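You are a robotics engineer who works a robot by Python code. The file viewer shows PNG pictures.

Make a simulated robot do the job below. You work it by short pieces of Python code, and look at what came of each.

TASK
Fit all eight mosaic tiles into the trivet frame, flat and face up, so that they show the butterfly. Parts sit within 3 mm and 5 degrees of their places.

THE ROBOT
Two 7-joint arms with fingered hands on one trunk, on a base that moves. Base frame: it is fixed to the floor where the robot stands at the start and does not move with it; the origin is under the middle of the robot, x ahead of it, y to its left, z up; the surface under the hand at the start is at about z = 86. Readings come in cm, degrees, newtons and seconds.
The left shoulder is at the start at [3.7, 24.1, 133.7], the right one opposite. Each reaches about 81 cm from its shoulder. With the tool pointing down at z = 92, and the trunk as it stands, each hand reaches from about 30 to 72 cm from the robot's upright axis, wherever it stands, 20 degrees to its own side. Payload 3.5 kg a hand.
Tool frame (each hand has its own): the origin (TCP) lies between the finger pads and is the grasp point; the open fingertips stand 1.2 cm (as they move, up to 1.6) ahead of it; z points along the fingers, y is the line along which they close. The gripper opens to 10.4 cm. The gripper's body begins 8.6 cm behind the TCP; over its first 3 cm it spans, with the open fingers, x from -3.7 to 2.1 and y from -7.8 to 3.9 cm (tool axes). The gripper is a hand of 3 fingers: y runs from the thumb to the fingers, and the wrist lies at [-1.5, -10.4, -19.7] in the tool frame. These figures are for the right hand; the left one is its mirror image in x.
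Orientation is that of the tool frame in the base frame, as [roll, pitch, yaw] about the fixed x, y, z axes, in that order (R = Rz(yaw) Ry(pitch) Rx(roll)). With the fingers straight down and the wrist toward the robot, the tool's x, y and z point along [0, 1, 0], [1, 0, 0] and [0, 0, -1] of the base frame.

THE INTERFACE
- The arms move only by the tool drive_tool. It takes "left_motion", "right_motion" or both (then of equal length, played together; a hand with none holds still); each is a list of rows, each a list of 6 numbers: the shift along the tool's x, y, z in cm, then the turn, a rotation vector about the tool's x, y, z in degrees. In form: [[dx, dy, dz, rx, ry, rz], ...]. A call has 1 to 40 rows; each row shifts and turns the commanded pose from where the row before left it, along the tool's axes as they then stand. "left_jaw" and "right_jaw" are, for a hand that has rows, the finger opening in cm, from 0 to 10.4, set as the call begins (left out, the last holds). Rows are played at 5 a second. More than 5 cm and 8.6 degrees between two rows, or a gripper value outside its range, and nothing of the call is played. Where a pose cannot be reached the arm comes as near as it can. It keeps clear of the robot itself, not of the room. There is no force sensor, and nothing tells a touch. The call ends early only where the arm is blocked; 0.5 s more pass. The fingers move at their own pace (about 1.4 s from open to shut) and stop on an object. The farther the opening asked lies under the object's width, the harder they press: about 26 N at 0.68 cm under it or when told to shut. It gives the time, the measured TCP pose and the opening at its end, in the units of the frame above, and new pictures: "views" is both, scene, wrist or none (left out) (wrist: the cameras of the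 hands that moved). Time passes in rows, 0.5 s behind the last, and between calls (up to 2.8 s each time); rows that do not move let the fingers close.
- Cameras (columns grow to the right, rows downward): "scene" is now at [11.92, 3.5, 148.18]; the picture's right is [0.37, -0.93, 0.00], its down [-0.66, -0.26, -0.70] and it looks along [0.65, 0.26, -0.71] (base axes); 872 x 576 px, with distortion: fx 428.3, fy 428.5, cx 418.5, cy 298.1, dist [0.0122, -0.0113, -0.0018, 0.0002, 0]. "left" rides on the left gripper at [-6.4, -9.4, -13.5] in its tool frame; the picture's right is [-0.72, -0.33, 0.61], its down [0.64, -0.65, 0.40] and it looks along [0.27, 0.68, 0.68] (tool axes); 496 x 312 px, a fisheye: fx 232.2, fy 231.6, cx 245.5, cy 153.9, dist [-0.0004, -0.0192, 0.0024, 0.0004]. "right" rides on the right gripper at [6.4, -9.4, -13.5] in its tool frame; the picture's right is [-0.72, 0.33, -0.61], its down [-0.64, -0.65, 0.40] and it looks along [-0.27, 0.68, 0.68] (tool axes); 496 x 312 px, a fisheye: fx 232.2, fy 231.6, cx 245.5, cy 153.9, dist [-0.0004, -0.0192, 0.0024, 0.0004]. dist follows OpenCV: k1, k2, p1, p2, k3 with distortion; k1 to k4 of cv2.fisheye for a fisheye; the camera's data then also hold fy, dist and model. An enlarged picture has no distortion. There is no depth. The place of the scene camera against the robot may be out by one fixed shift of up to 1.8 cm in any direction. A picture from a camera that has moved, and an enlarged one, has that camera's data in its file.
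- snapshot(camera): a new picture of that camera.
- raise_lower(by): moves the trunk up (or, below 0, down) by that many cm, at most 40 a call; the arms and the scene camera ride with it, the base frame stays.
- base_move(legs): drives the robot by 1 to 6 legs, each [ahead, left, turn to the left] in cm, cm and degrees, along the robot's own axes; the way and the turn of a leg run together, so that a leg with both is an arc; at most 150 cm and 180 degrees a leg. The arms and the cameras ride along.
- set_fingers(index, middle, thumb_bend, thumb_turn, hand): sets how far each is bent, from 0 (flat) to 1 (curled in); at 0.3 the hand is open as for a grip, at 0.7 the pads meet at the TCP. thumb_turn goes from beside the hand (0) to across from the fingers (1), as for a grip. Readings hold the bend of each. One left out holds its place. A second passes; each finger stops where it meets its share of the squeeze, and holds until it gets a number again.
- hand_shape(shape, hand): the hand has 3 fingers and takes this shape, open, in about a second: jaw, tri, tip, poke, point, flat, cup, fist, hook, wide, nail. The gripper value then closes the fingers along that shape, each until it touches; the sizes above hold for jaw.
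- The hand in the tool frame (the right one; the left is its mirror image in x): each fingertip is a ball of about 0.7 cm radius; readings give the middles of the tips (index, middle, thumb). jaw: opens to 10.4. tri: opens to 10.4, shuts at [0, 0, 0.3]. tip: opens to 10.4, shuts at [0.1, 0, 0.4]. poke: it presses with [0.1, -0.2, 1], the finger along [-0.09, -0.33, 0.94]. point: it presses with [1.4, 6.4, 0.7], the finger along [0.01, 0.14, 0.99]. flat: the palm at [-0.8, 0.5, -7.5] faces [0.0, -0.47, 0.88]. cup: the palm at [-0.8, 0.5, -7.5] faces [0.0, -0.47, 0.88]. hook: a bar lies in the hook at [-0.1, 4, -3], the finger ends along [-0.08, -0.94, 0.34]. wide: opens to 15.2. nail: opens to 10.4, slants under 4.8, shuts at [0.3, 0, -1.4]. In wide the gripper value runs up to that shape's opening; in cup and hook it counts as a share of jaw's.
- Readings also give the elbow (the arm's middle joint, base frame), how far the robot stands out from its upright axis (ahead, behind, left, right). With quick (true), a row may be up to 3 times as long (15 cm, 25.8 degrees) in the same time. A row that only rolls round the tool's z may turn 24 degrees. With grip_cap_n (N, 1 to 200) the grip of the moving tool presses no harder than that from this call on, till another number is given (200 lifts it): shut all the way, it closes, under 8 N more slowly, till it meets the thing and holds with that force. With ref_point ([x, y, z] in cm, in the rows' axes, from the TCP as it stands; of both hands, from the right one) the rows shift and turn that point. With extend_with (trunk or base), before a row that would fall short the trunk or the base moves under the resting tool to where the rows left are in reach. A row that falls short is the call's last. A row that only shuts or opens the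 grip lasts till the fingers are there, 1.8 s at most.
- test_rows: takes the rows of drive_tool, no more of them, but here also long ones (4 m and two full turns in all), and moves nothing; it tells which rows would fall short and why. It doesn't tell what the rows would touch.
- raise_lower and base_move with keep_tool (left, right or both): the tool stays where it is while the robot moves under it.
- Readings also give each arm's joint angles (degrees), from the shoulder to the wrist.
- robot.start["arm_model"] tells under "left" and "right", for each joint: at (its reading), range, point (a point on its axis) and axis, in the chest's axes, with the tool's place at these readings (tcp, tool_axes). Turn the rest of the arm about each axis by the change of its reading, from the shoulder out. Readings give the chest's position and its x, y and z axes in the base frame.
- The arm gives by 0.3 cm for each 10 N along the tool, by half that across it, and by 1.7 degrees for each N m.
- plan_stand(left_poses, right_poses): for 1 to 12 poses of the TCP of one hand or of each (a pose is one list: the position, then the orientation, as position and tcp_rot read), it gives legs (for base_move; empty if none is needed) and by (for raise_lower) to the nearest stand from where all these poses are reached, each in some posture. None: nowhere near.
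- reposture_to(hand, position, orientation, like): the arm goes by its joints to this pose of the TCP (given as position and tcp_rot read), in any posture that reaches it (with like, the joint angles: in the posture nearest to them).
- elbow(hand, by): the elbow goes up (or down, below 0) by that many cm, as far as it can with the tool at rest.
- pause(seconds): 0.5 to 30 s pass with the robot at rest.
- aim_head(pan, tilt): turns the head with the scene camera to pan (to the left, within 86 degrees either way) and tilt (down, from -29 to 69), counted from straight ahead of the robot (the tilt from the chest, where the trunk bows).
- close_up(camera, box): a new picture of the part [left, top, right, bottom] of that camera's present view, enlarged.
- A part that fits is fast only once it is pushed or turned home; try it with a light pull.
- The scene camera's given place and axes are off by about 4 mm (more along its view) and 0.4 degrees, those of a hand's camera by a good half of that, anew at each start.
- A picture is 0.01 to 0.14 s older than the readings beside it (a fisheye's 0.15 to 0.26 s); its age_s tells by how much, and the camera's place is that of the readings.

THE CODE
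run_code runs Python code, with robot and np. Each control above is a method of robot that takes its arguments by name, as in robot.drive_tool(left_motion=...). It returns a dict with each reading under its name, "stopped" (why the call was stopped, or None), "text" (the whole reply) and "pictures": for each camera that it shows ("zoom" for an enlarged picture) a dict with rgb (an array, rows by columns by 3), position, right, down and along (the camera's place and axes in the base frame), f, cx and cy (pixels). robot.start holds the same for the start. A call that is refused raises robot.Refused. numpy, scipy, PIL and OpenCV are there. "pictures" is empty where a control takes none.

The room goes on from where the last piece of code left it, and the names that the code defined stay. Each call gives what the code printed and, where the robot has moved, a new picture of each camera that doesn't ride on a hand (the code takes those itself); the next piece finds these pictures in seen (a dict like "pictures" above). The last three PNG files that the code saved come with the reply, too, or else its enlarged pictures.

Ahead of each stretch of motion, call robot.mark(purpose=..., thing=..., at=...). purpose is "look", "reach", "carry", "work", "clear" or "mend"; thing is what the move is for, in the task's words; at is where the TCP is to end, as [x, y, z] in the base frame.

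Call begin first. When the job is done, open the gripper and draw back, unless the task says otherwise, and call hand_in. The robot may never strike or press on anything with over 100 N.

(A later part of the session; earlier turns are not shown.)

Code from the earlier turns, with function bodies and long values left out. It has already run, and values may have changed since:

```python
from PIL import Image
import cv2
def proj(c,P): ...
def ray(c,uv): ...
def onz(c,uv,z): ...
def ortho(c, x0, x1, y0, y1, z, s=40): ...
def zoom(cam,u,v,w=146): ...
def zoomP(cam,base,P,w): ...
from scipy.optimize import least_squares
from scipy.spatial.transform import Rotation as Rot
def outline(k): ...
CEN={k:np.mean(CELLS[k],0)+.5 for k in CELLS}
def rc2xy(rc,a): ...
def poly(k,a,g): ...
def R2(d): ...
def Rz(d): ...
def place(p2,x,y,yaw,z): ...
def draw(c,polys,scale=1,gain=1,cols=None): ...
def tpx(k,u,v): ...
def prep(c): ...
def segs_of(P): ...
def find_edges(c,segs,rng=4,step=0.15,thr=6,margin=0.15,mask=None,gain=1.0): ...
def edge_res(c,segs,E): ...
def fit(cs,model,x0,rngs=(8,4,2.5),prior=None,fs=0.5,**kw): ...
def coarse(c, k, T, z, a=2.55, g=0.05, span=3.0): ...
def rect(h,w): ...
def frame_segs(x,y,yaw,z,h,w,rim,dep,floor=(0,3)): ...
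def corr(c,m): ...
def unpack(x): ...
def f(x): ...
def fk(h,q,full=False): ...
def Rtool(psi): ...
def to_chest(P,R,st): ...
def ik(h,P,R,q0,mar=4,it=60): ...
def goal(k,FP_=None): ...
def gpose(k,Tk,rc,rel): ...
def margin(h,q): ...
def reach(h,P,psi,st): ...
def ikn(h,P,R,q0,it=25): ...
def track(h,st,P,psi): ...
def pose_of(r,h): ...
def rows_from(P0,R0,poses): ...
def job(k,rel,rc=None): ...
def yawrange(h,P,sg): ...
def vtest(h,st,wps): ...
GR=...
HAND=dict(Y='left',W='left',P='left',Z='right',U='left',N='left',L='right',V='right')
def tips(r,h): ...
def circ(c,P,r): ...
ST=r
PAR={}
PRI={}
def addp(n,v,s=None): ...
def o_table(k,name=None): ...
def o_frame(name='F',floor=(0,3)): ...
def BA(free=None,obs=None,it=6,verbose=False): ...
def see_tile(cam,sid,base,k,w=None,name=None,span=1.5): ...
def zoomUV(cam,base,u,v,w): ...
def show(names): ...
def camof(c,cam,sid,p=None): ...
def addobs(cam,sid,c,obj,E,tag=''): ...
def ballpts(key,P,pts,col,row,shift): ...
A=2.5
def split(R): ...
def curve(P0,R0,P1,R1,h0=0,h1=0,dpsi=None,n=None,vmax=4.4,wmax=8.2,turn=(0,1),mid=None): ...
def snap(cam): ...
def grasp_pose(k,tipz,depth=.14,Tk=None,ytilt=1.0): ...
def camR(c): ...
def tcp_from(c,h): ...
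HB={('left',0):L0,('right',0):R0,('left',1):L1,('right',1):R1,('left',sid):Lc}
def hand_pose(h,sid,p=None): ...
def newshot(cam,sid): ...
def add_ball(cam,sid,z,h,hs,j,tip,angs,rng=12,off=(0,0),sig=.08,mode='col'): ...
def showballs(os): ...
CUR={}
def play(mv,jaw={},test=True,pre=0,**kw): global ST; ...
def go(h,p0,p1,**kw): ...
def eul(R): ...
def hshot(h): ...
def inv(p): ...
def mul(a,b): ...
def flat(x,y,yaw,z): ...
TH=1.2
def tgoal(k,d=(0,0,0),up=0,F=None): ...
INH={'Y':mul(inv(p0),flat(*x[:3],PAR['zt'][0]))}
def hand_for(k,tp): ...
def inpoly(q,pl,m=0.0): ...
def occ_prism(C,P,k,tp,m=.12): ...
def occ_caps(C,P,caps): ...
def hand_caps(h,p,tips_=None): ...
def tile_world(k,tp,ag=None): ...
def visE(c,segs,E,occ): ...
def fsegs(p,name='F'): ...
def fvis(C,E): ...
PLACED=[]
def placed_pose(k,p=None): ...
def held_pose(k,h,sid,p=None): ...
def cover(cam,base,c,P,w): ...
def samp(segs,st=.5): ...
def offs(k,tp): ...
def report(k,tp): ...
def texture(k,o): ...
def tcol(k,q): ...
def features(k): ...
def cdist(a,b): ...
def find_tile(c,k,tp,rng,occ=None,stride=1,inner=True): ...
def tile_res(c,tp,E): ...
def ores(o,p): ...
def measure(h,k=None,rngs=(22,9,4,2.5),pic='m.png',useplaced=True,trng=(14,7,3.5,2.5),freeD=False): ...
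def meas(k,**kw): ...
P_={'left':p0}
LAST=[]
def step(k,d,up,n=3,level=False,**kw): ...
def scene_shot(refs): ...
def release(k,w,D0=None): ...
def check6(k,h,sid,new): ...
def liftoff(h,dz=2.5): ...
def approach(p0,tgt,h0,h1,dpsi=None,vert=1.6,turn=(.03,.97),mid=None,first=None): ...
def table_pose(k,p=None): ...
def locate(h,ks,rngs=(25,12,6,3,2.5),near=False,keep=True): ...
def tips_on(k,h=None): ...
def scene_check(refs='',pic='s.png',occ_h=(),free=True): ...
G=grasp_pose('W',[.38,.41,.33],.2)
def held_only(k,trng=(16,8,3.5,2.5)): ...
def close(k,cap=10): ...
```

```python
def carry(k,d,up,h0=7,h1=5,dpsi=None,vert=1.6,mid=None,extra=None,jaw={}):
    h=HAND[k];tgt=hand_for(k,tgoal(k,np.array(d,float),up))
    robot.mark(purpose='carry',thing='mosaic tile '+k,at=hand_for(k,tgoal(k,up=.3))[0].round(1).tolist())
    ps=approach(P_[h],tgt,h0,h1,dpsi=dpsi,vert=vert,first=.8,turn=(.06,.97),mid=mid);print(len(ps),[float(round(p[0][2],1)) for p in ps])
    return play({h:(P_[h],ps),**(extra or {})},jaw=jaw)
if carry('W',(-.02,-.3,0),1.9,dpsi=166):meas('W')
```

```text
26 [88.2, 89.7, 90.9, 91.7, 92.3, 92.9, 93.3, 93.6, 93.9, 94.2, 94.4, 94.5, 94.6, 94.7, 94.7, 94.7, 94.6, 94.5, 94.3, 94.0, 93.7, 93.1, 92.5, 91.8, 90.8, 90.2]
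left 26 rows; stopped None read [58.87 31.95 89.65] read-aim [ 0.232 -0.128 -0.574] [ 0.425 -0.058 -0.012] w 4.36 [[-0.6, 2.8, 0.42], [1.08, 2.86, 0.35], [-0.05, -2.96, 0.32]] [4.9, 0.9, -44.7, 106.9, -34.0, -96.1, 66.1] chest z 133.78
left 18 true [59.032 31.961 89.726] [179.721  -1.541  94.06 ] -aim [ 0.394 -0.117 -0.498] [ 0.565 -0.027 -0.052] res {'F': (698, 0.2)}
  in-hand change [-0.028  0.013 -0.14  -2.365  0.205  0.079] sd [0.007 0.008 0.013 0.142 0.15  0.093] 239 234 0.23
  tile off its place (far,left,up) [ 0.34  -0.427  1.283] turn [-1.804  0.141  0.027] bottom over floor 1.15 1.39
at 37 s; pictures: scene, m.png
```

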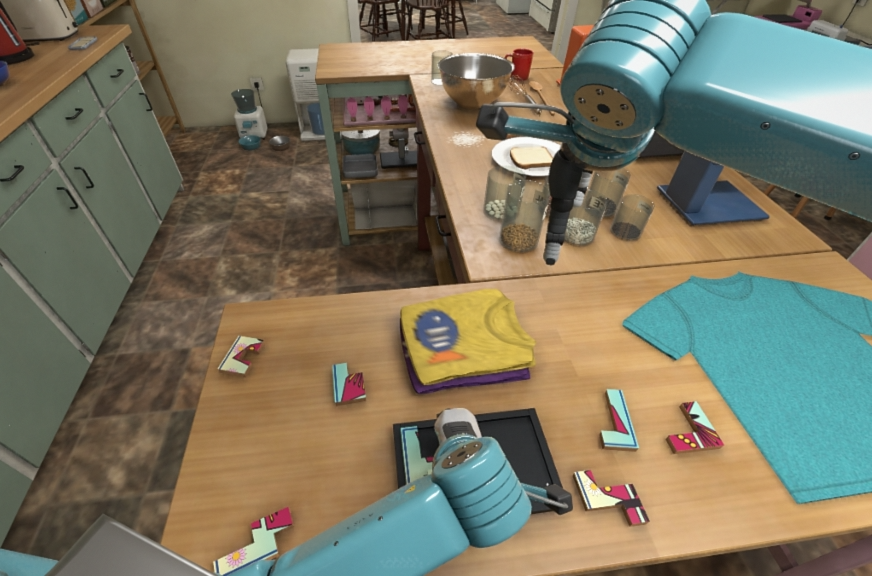

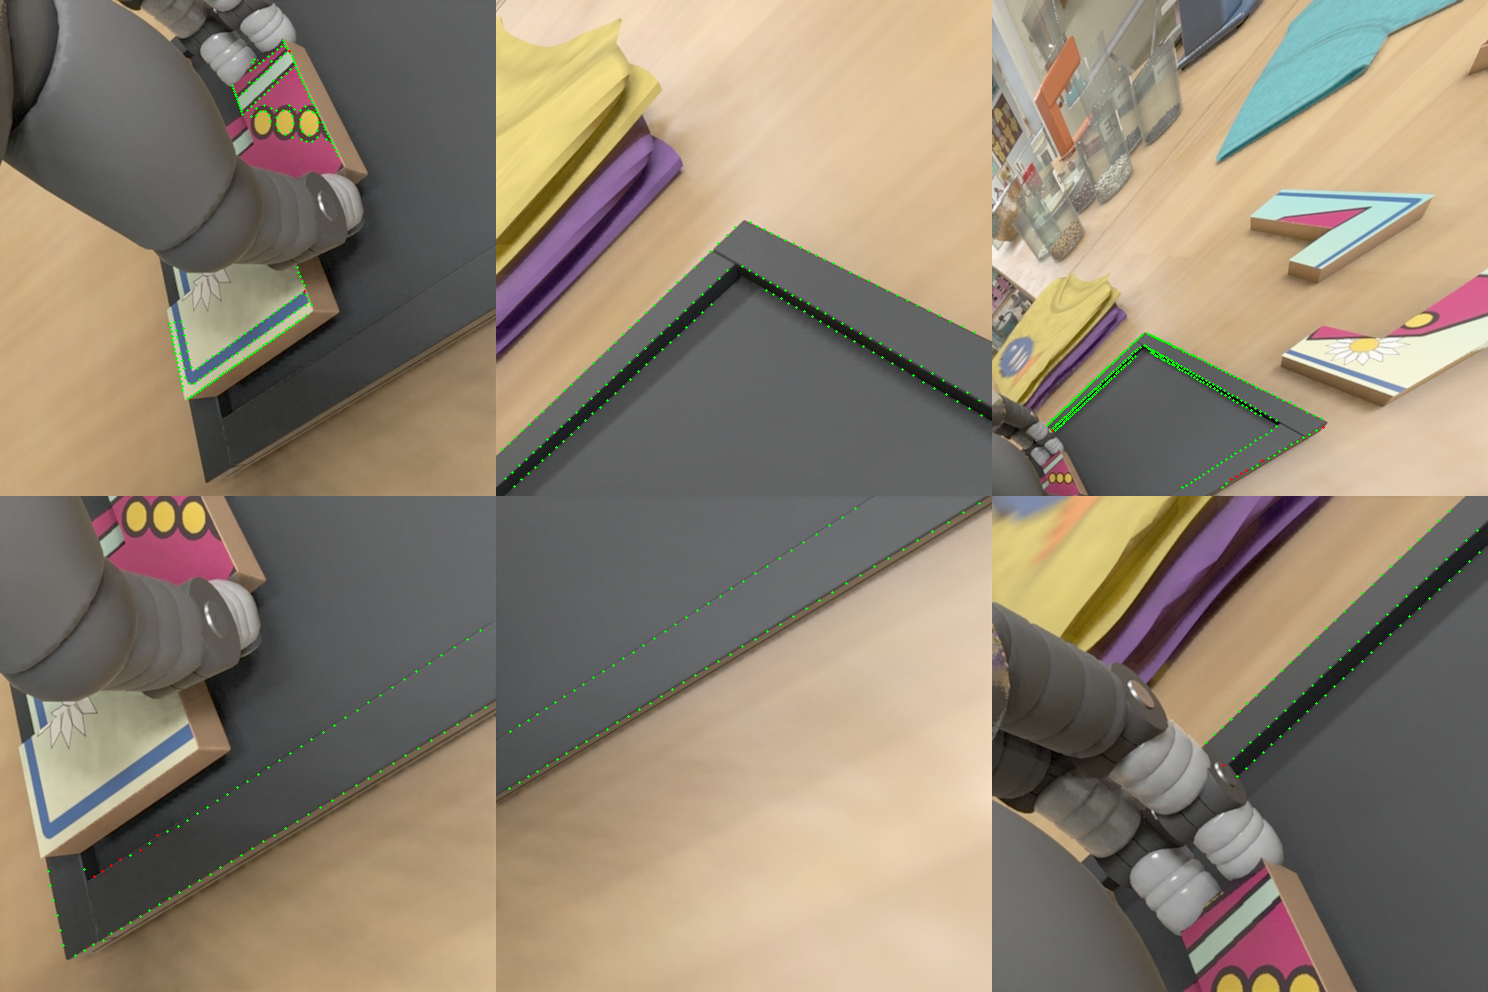

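```python
def cmd_pose(h):
    key=h+' fingertips at the last pose, as now bent (base frame)';t=np.array(ST[h+'_fingertips'],float);X=[];Y=[]
    for d in([0,0,0],[150,0,0],[0,150,0],[0,0,-150],[-80.37,-70.21,30.13]):
        r=robot.test_rows(**{h+'_motion':[[float(v) for v in d]+[0,0,0]]});X.append(t+d);Y.append(np.array(r[key],float))
    X=np.concatenate(X);Y=np.concatenate(Y);R=Rot.align_vectors(Y-Y.mean(0),X-X.mean(0))[0].as_matrix();P=Y.mean(0)-R@X.mean(0)
    return (P,R),np.abs(X@R.T+P-Y).max()
for h in('left','right'):
    c,e=cmd_pose(h);print(h,c[0],eul(c[1]),e,ST[h+'_position'],ST[h+'_tcp_rot'])
print(P_['left'][0],eul(P_['left'][1]),CUR['left'][0],eul(CUR['left'][1]))
```

```text
left [58.946 31.968 89.781] [179.719  -1.353  94.331] 0.08289305171449257 [58.87, 31.95, 89.65] [179.7, -1.4, 94.1]
right [ 73.445  20.204 119.035] [-179.953    0.017   65.08 ] 0.08886784217227728 [73.63, 20.22, 119.13] [-180.0, 0.0, 65.1]
[59.032 31.961 89.726] [179.721  -1.541  94.06 ] [58.638 32.078 90.224] [179.788  -0.98   94.11 ]
at 37 s; pictures: scene
```

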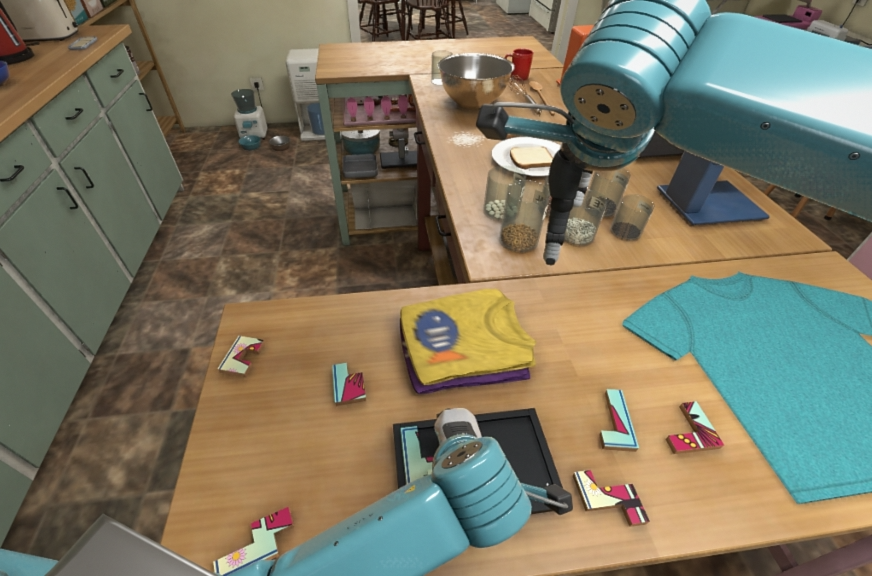

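```python
def steps(k,L,level=True):
    """L: list of (offset, up) for the held tile, one row each"""
    h=HAND[k];ps=[];q0=np.array(ST[h+'_joint angles']);r=offs(k,mul(P_[h],INH[k]))[1]
    for d,up in L:
        g=tgoal(k,np.array(d,float),up)
        if not level:g=(g[0],g[1]@Rot.from_rotvec(np.radians([r[0],r[1],0])).as_matrix())
        ps.append(hand_for(k,g))
    print('move',ps[-1][0]-P_[h][0],np.degrees(Rot.from_matrix(ps[-1][1]@P_[h][1].T).as_rotvec()))
    play({h:(P_[h],ps)});print('  dq',np.array(ST[h+'_joint angles'])-q0)
steps('W',[((.1,-.35,0),1.42),((-.06,-.3,0),1.35),((-.05,-.27,0),1.0),((-.04,-.25,0),.72)]);meas('W')
```

```text
move [-0.392  0.146 -0.632] [ 1.809 -0.019 -0.027]
left 4 rows; stopped None read [58.7  32.15 89.14] read-aim [0.06  0.043 0.046] [-0.239 -0.091  0.056] w 4.26 [[-0.6, 2.8, 0.42], [0.96, 2.94, 0.38], [0.02, -3.07, 0.25]] [4.9, 0.4, -45.4, 105.4, -35.2, -96.6, 66.1] chest z 133.78
  dq [ 0.  -0.5 -0.7 -1.5 -1.2 -0.5  0. ]
left 19 true [58.628 32.143 89.181] [179.583  -3.228  93.951] -aim [-0.012  0.036  0.087] [-0.117  0.001 -0.088] res {'F': (706, 0.24)}
  in-hand change [-0.003  0.009 -0.054 -1.208 -0.032 -0.061] sd [0.007 0.009 0.013 0.14  0.146 0.093] 245 236 0.25
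  tile off its place (far,left,up) [-0.049 -0.202  0.749] turn [-1.324 -0.023 -0.149] bottom over floor 0.65 0.82
at 38 s; pictures: scene, m.png
```

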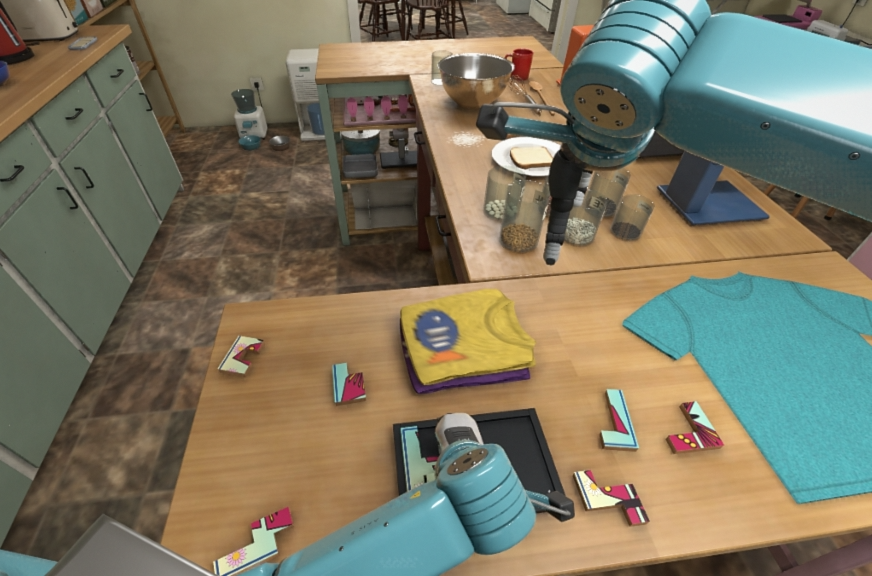

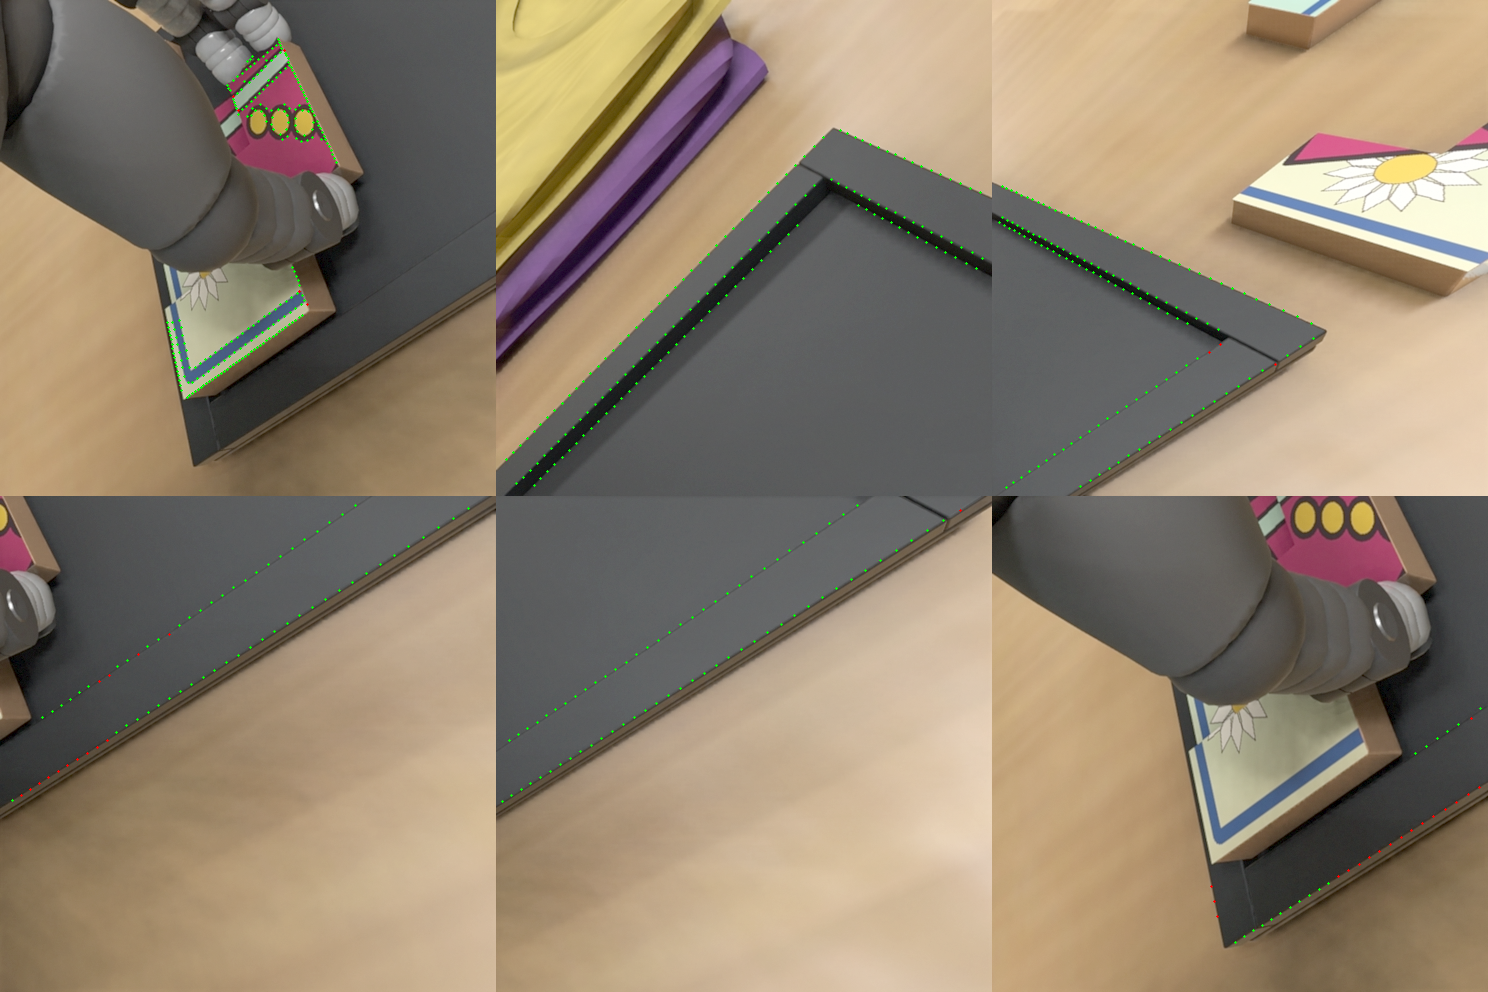

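```python
steps('W',[((.02,-.18,0),.42),((.04,-.14,0),.15),((.04,.0,0),.11),((.04,.1,0),.09)],level=False);meas('W')
```

```text
move [ 0.074  0.313 -0.659] [-0.     0.002  0.149]
left 4 rows; stopped None read [58.92 32.4  88.57] read-aim [ 0.218 -0.055  0.048] [-0.221 -0.102  0.596] w 4.25 [[-0.6, 2.8, 0.42], [0.96, 2.94, 0.38], [0.02, -3.07, 0.25]] [5.1, 1.4, -45.8, 104.5, -34.4, -96.1, 67.9] chest z 133.77
  dq [ 0.2  1.  -0.4 -0.9  0.8  0.5  1.8]
left 20 true [58.734 32.394 88.457] [179.619  -3.252  94.409] -aim [ 0.031 -0.062 -0.065] [0.021 0.036 0.311] res {'DY': (18, 0.91), 'F': (809, 0.27)}
  in-hand change [-0.006 -0.012  0.062  1.745  0.364 -0.061] sd [0.007 0.009 0.012 0.147 0.148 0.094] 243 240 0.26
  tile off its place (far,left,up) [0.049 0.015 0.089] turn [0.443 0.377 0.246] bottom over floor 0.04 0.14
at 39 s; pictures: scene, m.png
```

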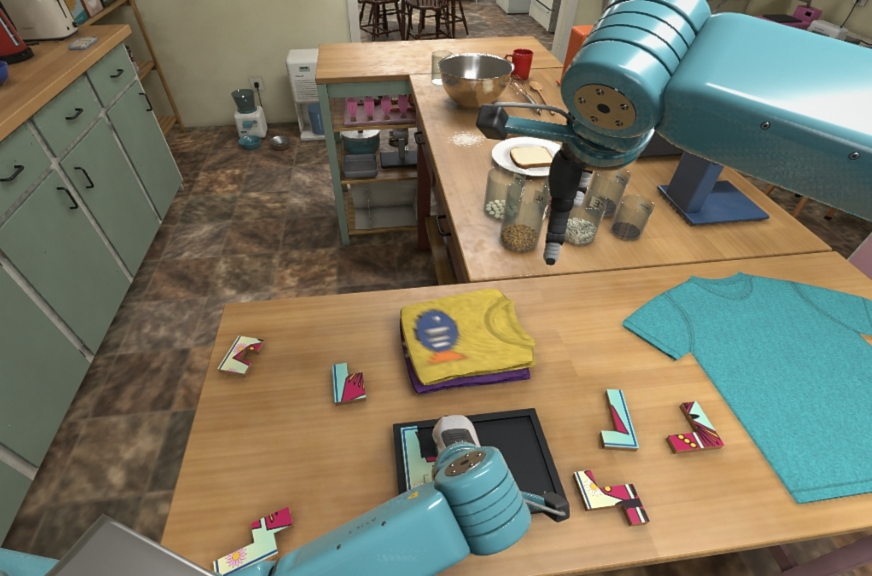

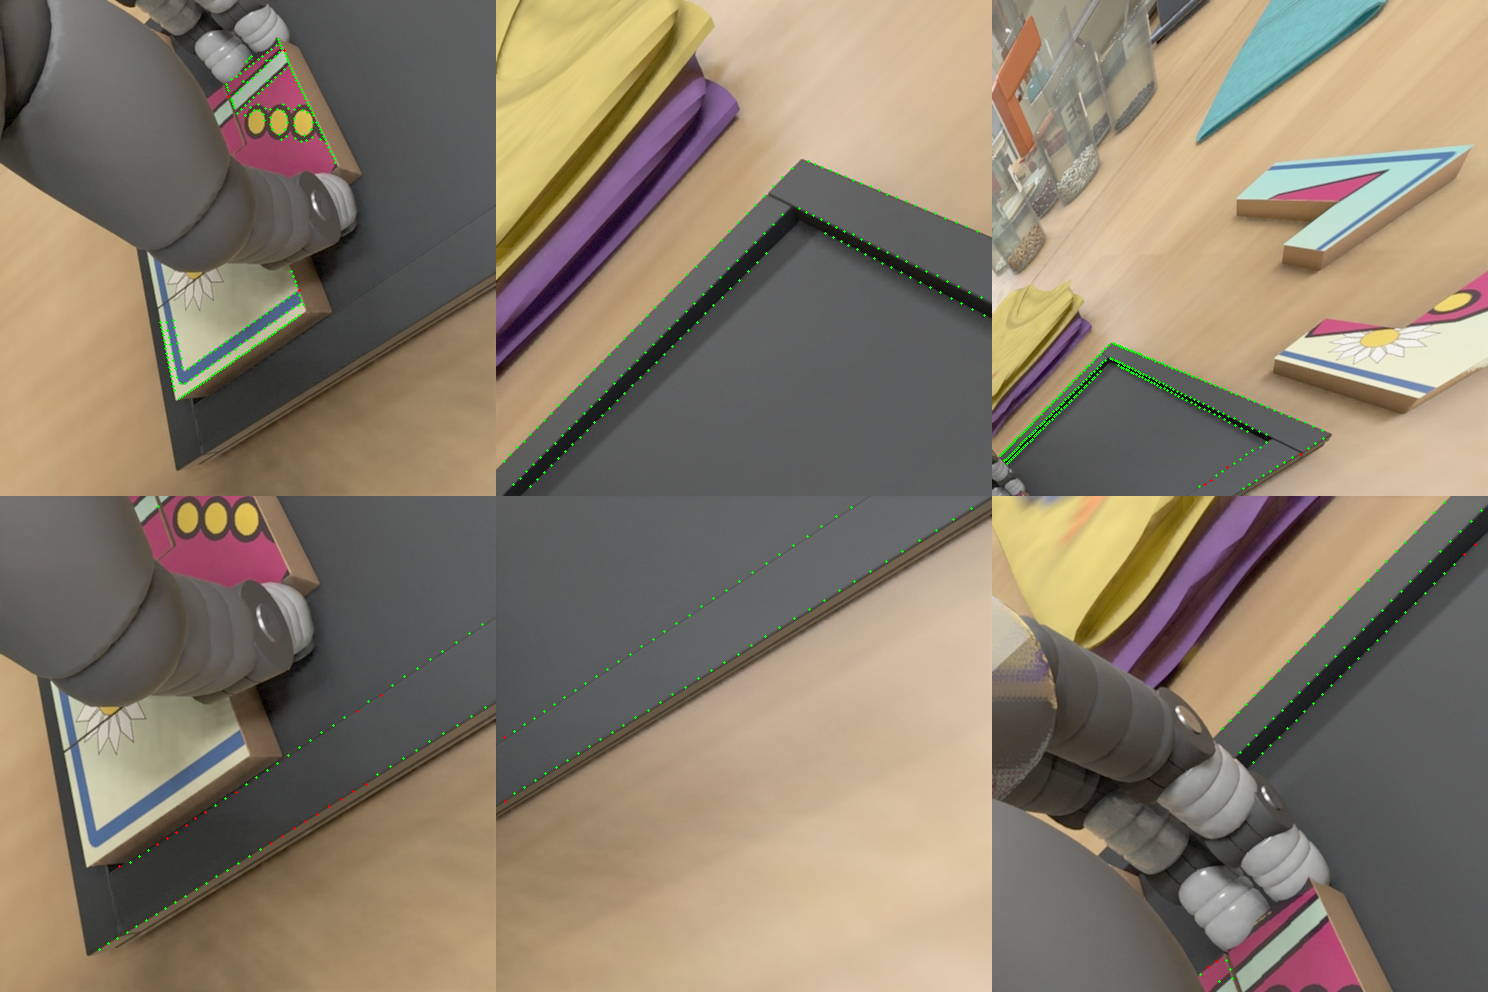

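```python
release('W',5.7)
```

```text
left 1 rows; stopped None read [58.92 32.41 88.57] read-aim [0.186 0.016 0.113] [-0.242 -0.139  0.285] w 5.71 [[-0.59, 3.63, 0.43], [1.1, 3.52, 0.36], [0.01, -3.71, 0.31]] [5.1, 1.4, -45.8, 104.5, -34.4, -96.1, 67.8] chest z 133.77
left 21 true [58.752 32.449 88.434] [179.381  -3.322  94.513] -aim [ 0.018  0.055 -0.023] [ 0.088 -0.232  0.091] res {'DY': (18, 0.36), 'DW': (157, 0.24), 'F': (848, 0.27)}
{'Y': array([-0.   ,  0.089,  0.835]), 'W': array([0.031, 0.071, 0.581])}
  free fit W 157 0.19
  tile off its place (far,left,up) [0.029 0.07  0.002] turn [-0.22   0.144  0.538] bottom over floor -0.01 0.02
at 41 s; pictures: scene, m.png
```

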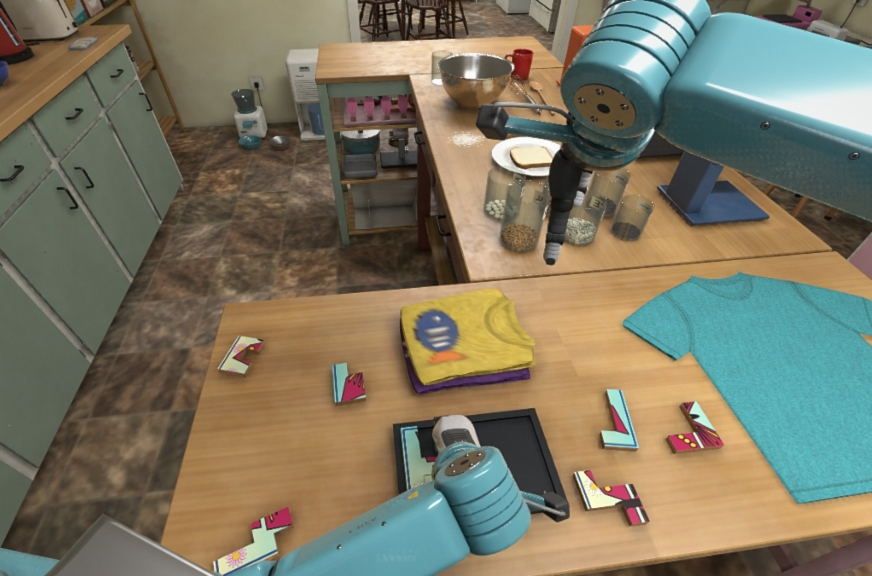

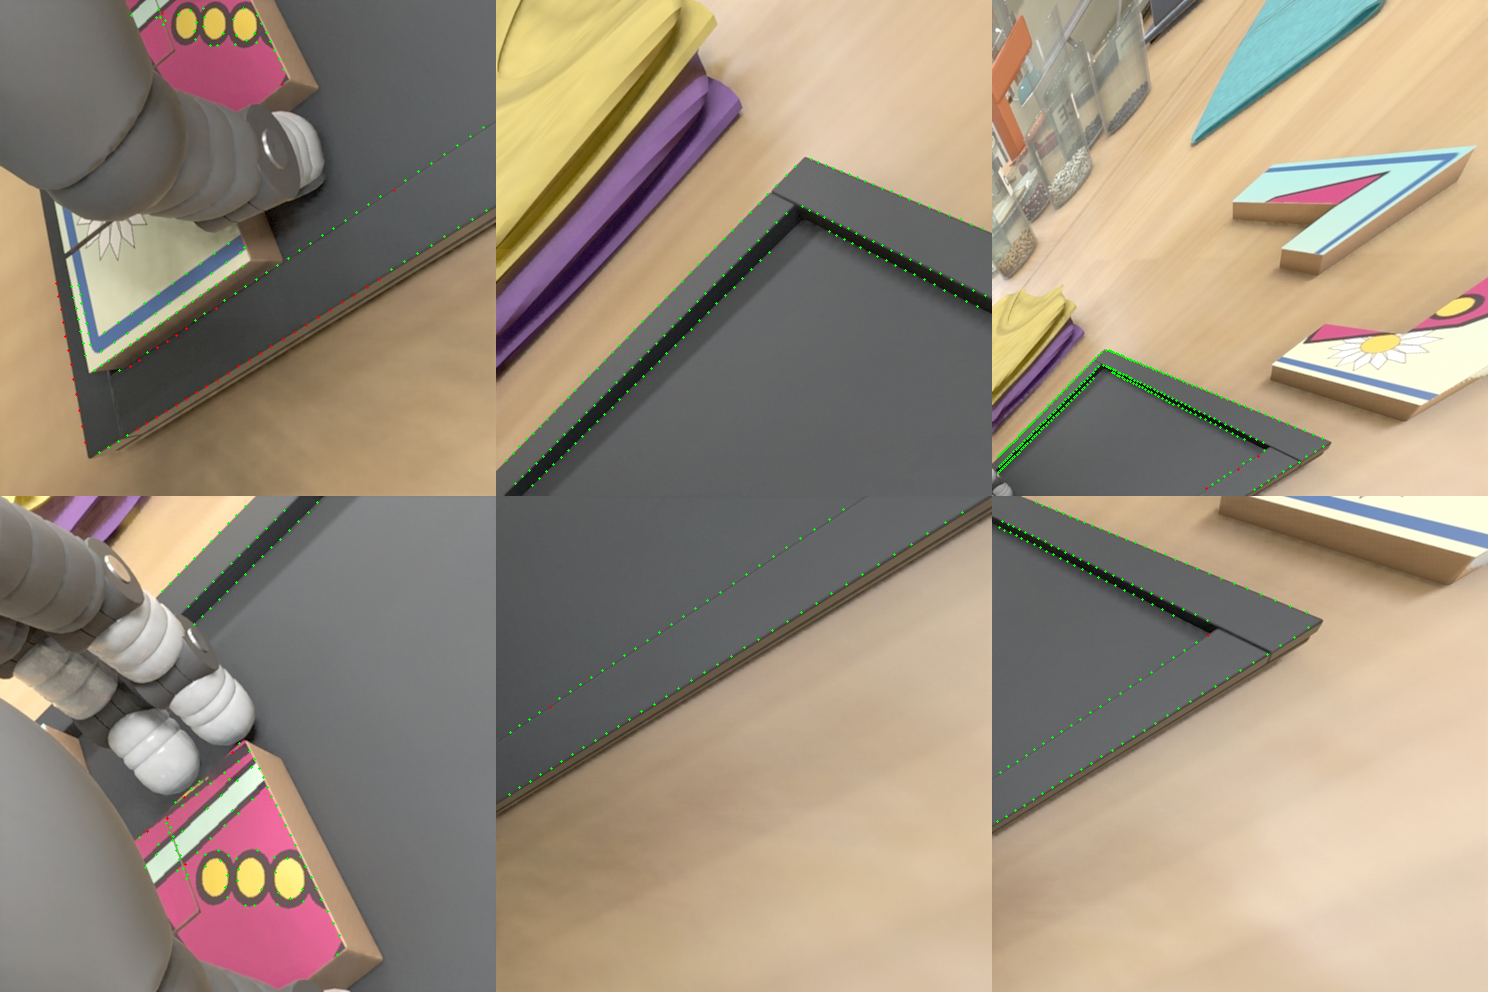

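```python
PAR['DY'][:]=[.055,.06,.1]
def liftoff(h,dz=2.5,extra=None):
    p=P_[h];play({h:(p,[(p[0]+[0,0,dz*.35],p[1]),(p[0]+[0,0,dz],p[1])]),**(extra or {})});P_[h]=CUR[h]
TZ=[.38,.41,.31]
def reach_mv(k,depth,hover=2.0,h0=5,h1=4,dpsi=None,mid=None):
    h=HAND[k];G=grasp_pose(k,TZ,depth);c=cmd_pose(h)[0];ps=approach(c,(G[0]+[0,0,hover],G[1]),h0,h1,dpsi=dpsi,mid=mid)
    print(k,G[0],eul(G[1]),len(ps),[float(round(p[0][2],1)) for p in ps]);return G,{h:(c,ps)}
def carry(k,d,up,h0=7,h1=5,dpsi=None,vert=1.6,mid=None,extra=None,jaw={},tilt=(0,0)):
    h=HAND[k];g=tgoal(k,np.array(d,float),up);g=(g[0],g[1]@Rot.from_rotvec(np.radians([*tilt,0])).as_matrix());tgt=hand_for(k,g);c=cmd_pose(h)[0]
    robot.mark(purpose='carry',thing='mosaic tile '+k,at=hand_for(k,tgoal(k,up=.3))[0].round(1).tolist())
    ps=approach(c,tgt,h0,h1,dpsi=dpsi,vert=vert,first=.8,turn=(.06,.97),mid=mid);print(len(ps),[float(round(p[0][2],1)) for p in ps])
    return play({h:(c,ps),**(extra or {})},jaw=jaw)
GR['P']=((.6,2.5),-90)
liftoff('left')
G,mv=reach_mv('P',-.03)
robot.mark(purpose='reach',thing='mosaic tile P',at=G[0].round(1).tolist())
if play(mv,jaw={'left':8.5}):
    sid,p0,new=locate('left','PU');tips_on('P')
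```

```text
left 2 rows; stopped None read [58.83 32.29 91.03] read-aim [ 0.078 -0.159  0.096] [-0.331  0.093  0.194] w 5.73 [[-0.59, 3.63, 0.43], [1.12, 3.6, 0.4], [0.01, -3.71, 0.31]] [5.8, 0.5, -45.6, 108.6, -34.9, -100.2, 64.7] chest z 133.77
P [75.021 48.967 87.528] [179.483  -1.023  97.977] 10 [92.6, 93.9, 94.4, 94.4, 94.1, 93.4, 92.3, 91.1, 90.1, 89.5]
left 10 rows; stopped None read [75.13 49.   89.51] read-aim [ 0.109  0.033 -0.018] [ 0.074  0.028 -0.077] w 8.64 [[-0.59, 4.94, 0.38], [1.08, 5.01, 0.42], [0.07, -5.08, 0.27]] [5.4, 21.4, -16.8, 107.9, -9.0, -81.6, 53.2] chest z 133.67
left 23 true [75.229 49.031 89.657] [179.585  -1.077  97.9  ] sd [0.041 0.026 0.012 0.074 0.106 0.074] -aim [0.208 0.063 0.13 ] [ 0.039  0.109 -0.075] [('P', 354, 344, 0.09)]
  tips (row, col, over the top): [[0.82, 4.56, 2.15], [0.16, 4.59, 2.15], [0.56, 0.55, 2.2]]
at 44 s; pictures: scene, l.png
```

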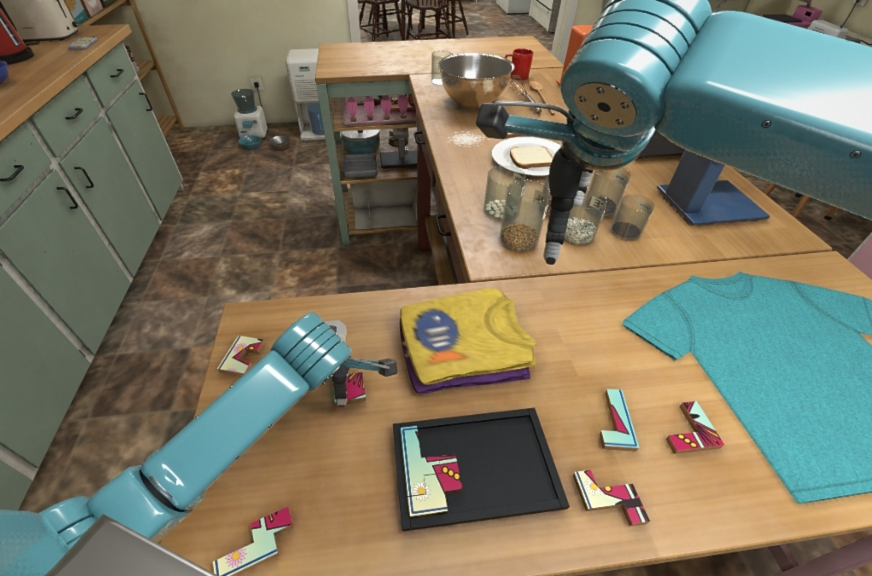

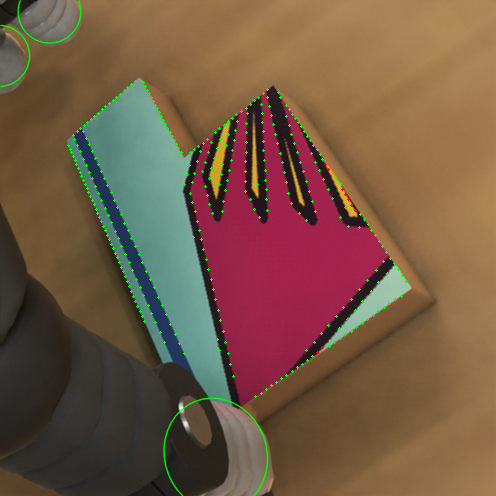

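```python
SC=scene_check('UZLV')
G=grasp_pose('P',TZ,-.02)
play(go('left',P_['left'],G,n=4))
sid,p0,new=locate('left','P',rngs=(14,6,3,2.5),near=True);tips_on('P')
```

```text
frame [59.968 29.014  3.877 87.584] was [59.962 29.028  3.867 87.586]
  Y [0.047 0.097 0.076] was [0.055 0.06  0.1  ] 0.16
  W [0.031 0.09  0.65 ] was [0.031 0.071 0.581] 0.15
left 4 rows; stopped None read [74.87 48.82 87.44] read-aim [-0.151 -0.147 -0.078] [ 0.074  0.028 -0.077] w 8.64 [[-0.59, 4.94, 0.38], [1.08, 5.01, 0.42], [0.07, -5.08, 0.27]] [4.3, 20.6, -17.5, 104.8, -10.6, -77.9, 54.7] chest z 133.67
left 24 true [74.876 48.956 87.633] [179.537  -1.168  97.935] sd [0.034 0.022 0.014 0.067 0.097 0.067] -aim [-0.145 -0.011  0.115] [ 0.136  0.074 -0.041] [('P', 339, 331, 0.09)]
  tips (row, col, over the top): [[0.83, 4.42, 0.13], [0.17, 4.45, 0.13], [0.57, 0.41, 0.18]]
at 45 s; pictures: scene, s.png, l.png
```

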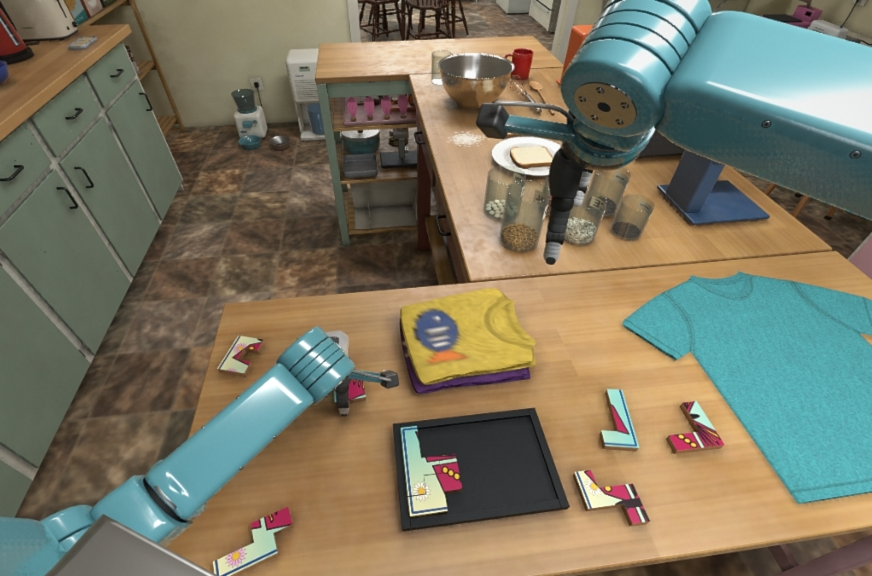

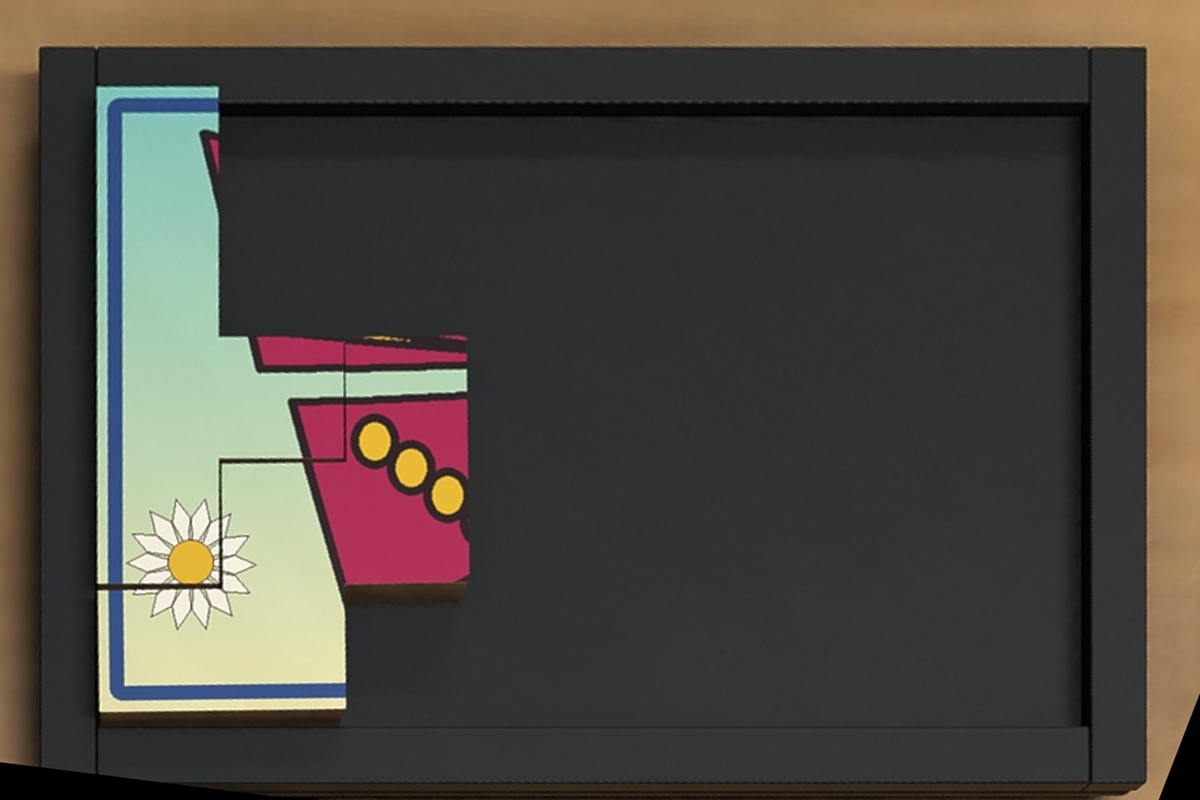

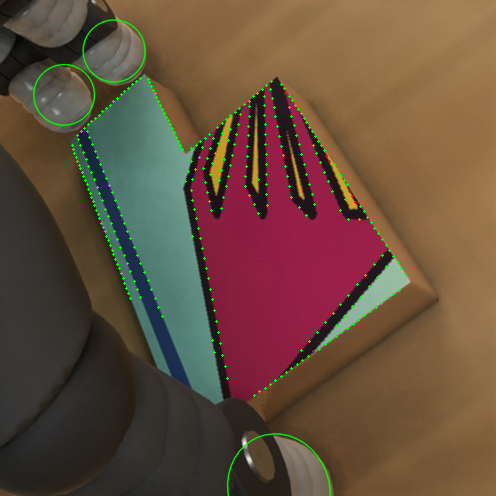

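```python
p=P_['left'];play({'left':(p,[(p[0]+[0,0,-.13],p[1])])})
sid,p0,new=locate('left','P',rngs=(8,3,2.5),near=True);tips_on('P')
close('P',10)
```

```text
left 1 rows; stopped None read [74.82 48.99 87.22] read-aim [-0.056  0.034 -0.283] [-0.063 -0.046 -0.036] w 8.64 [[-0.59, 4.94, 0.38], [1.08, 5.01, 0.42], [0.07, -5.08, 0.27]] [4.3, 20.6, -17.5, 104.5, -10.7, -77.7, 54.8] chest z 133.67
left 25 true [74.81  48.97  87.299] [179.566  -1.149  97.928] sd [0.033 0.021 0.014 0.067 0.095 0.066] -aim [-0.066  0.014 -0.204] [-0.023  0.026 -0.006] [('P', 337, 328, 0.08)]
  tips (row, col, over the top): [[0.82, 4.39, -0.2], [0.16, 4.42, -0.21], [0.56, 0.38, -0.16]]
left 1 rows; stopped None read [74.81 48.99 87.2 ] read-aim [ 0.     0.02  -0.099] [-0.04  -0.072 -0.029] w 7.1 [[-0.68, 4.34, 0.41], [1.1, 4.36, 0.43], [-0.03, -4.29, 0.35]] [4.3, 20.6, -17.5, 104.5, -10.7, -77.6, 54.8] chest z 133.67
  in-hand change [-0.05   0.325  0.064 -0.04  -0.078  1.009] sd [0.007 0.013 0.017 0.127 0.128 0.049] 297 285 0.08
  tips on tile [[0.87, 4.28, -0.31], [0.16, 4.3, -0.29], [0.55, 0.84, -0.29]]
at 47 s; pictures: scene, l.png, h.png
```

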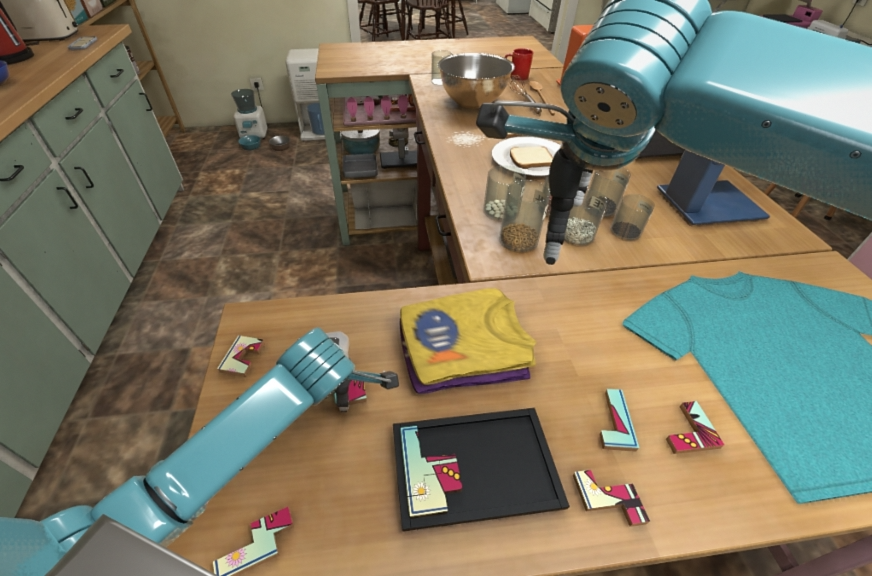

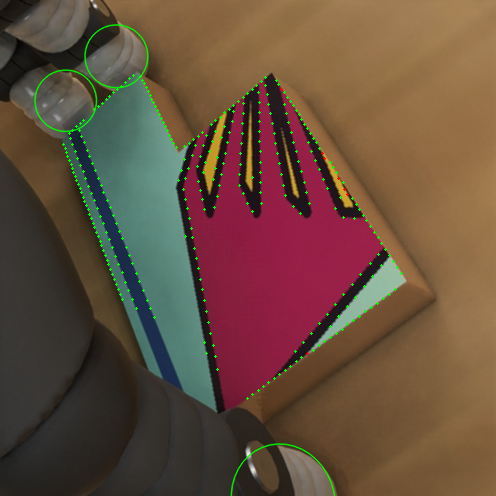

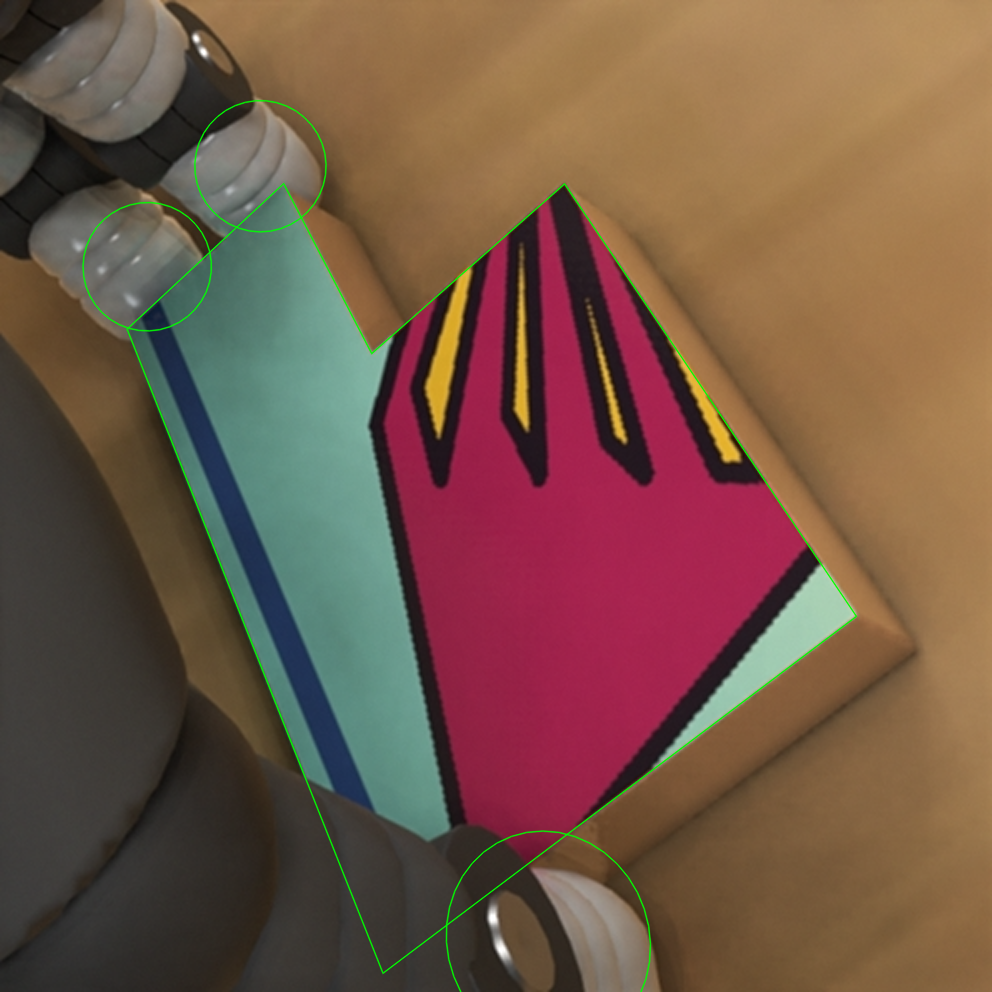

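```python
if carry('P',(.03,-.25,0),2.0,h0=6,h1=5,tilt=(5,0)):print('ok')
```

```text
17 [88.1, 89.7, 91.2, 92.2, 92.9, 93.5, 93.9, 94.2, 94.4, 94.5, 94.4, 94.1, 93.5, 92.8, 91.9, 90.9, 90.3]
left 17 rows; stopped None read [64.58 32.66 90.22] read-aim [ 0.005 -0.041 -0.079] [-0.308  0.06   0.161] w 6.99 [[-0.61, 4.16, 0.43], [1.23, 4.25, 0.41], [0.07, -4.19, 0.27]] [25.4, 28.4, -43.2, 101.1, 46.2, -66.7, -20.4] chest z 133.72
ok
at 51 s; pictures: scene
```

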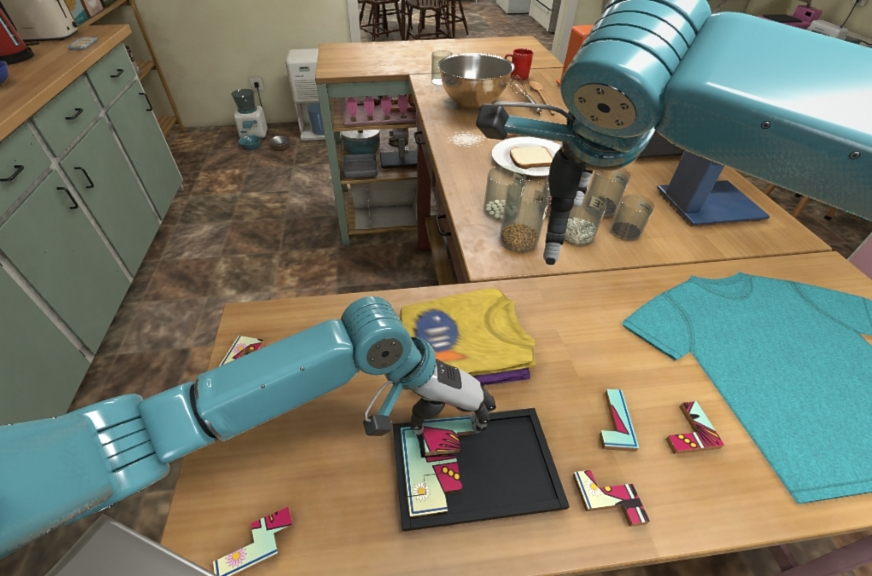

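```python
meas('P')
```

```text
left 27 true [64.479 32.593 90.254] [-175.653   -1.326    2.956] -aim [-0.096 -0.108 -0.045] [-0.24  -0.364  0.217] res {'DY': (480, 0.2), 'DW': (346, 0.3), 'F': (502, 0.57)}
  in-hand change [ 0.007 -0.076  0.015 -0.316  0.03   0.427] sd [0.007 0.013 0.018 0.115 0.133 0.046] 292 277 0.11
  tile off its place (far,left,up) [-0.068 -0.432  1.956] turn [ 4.418 -0.325  0.659] bottom over floor 1.63 2.22
at 51 s; pictures: m.png
```

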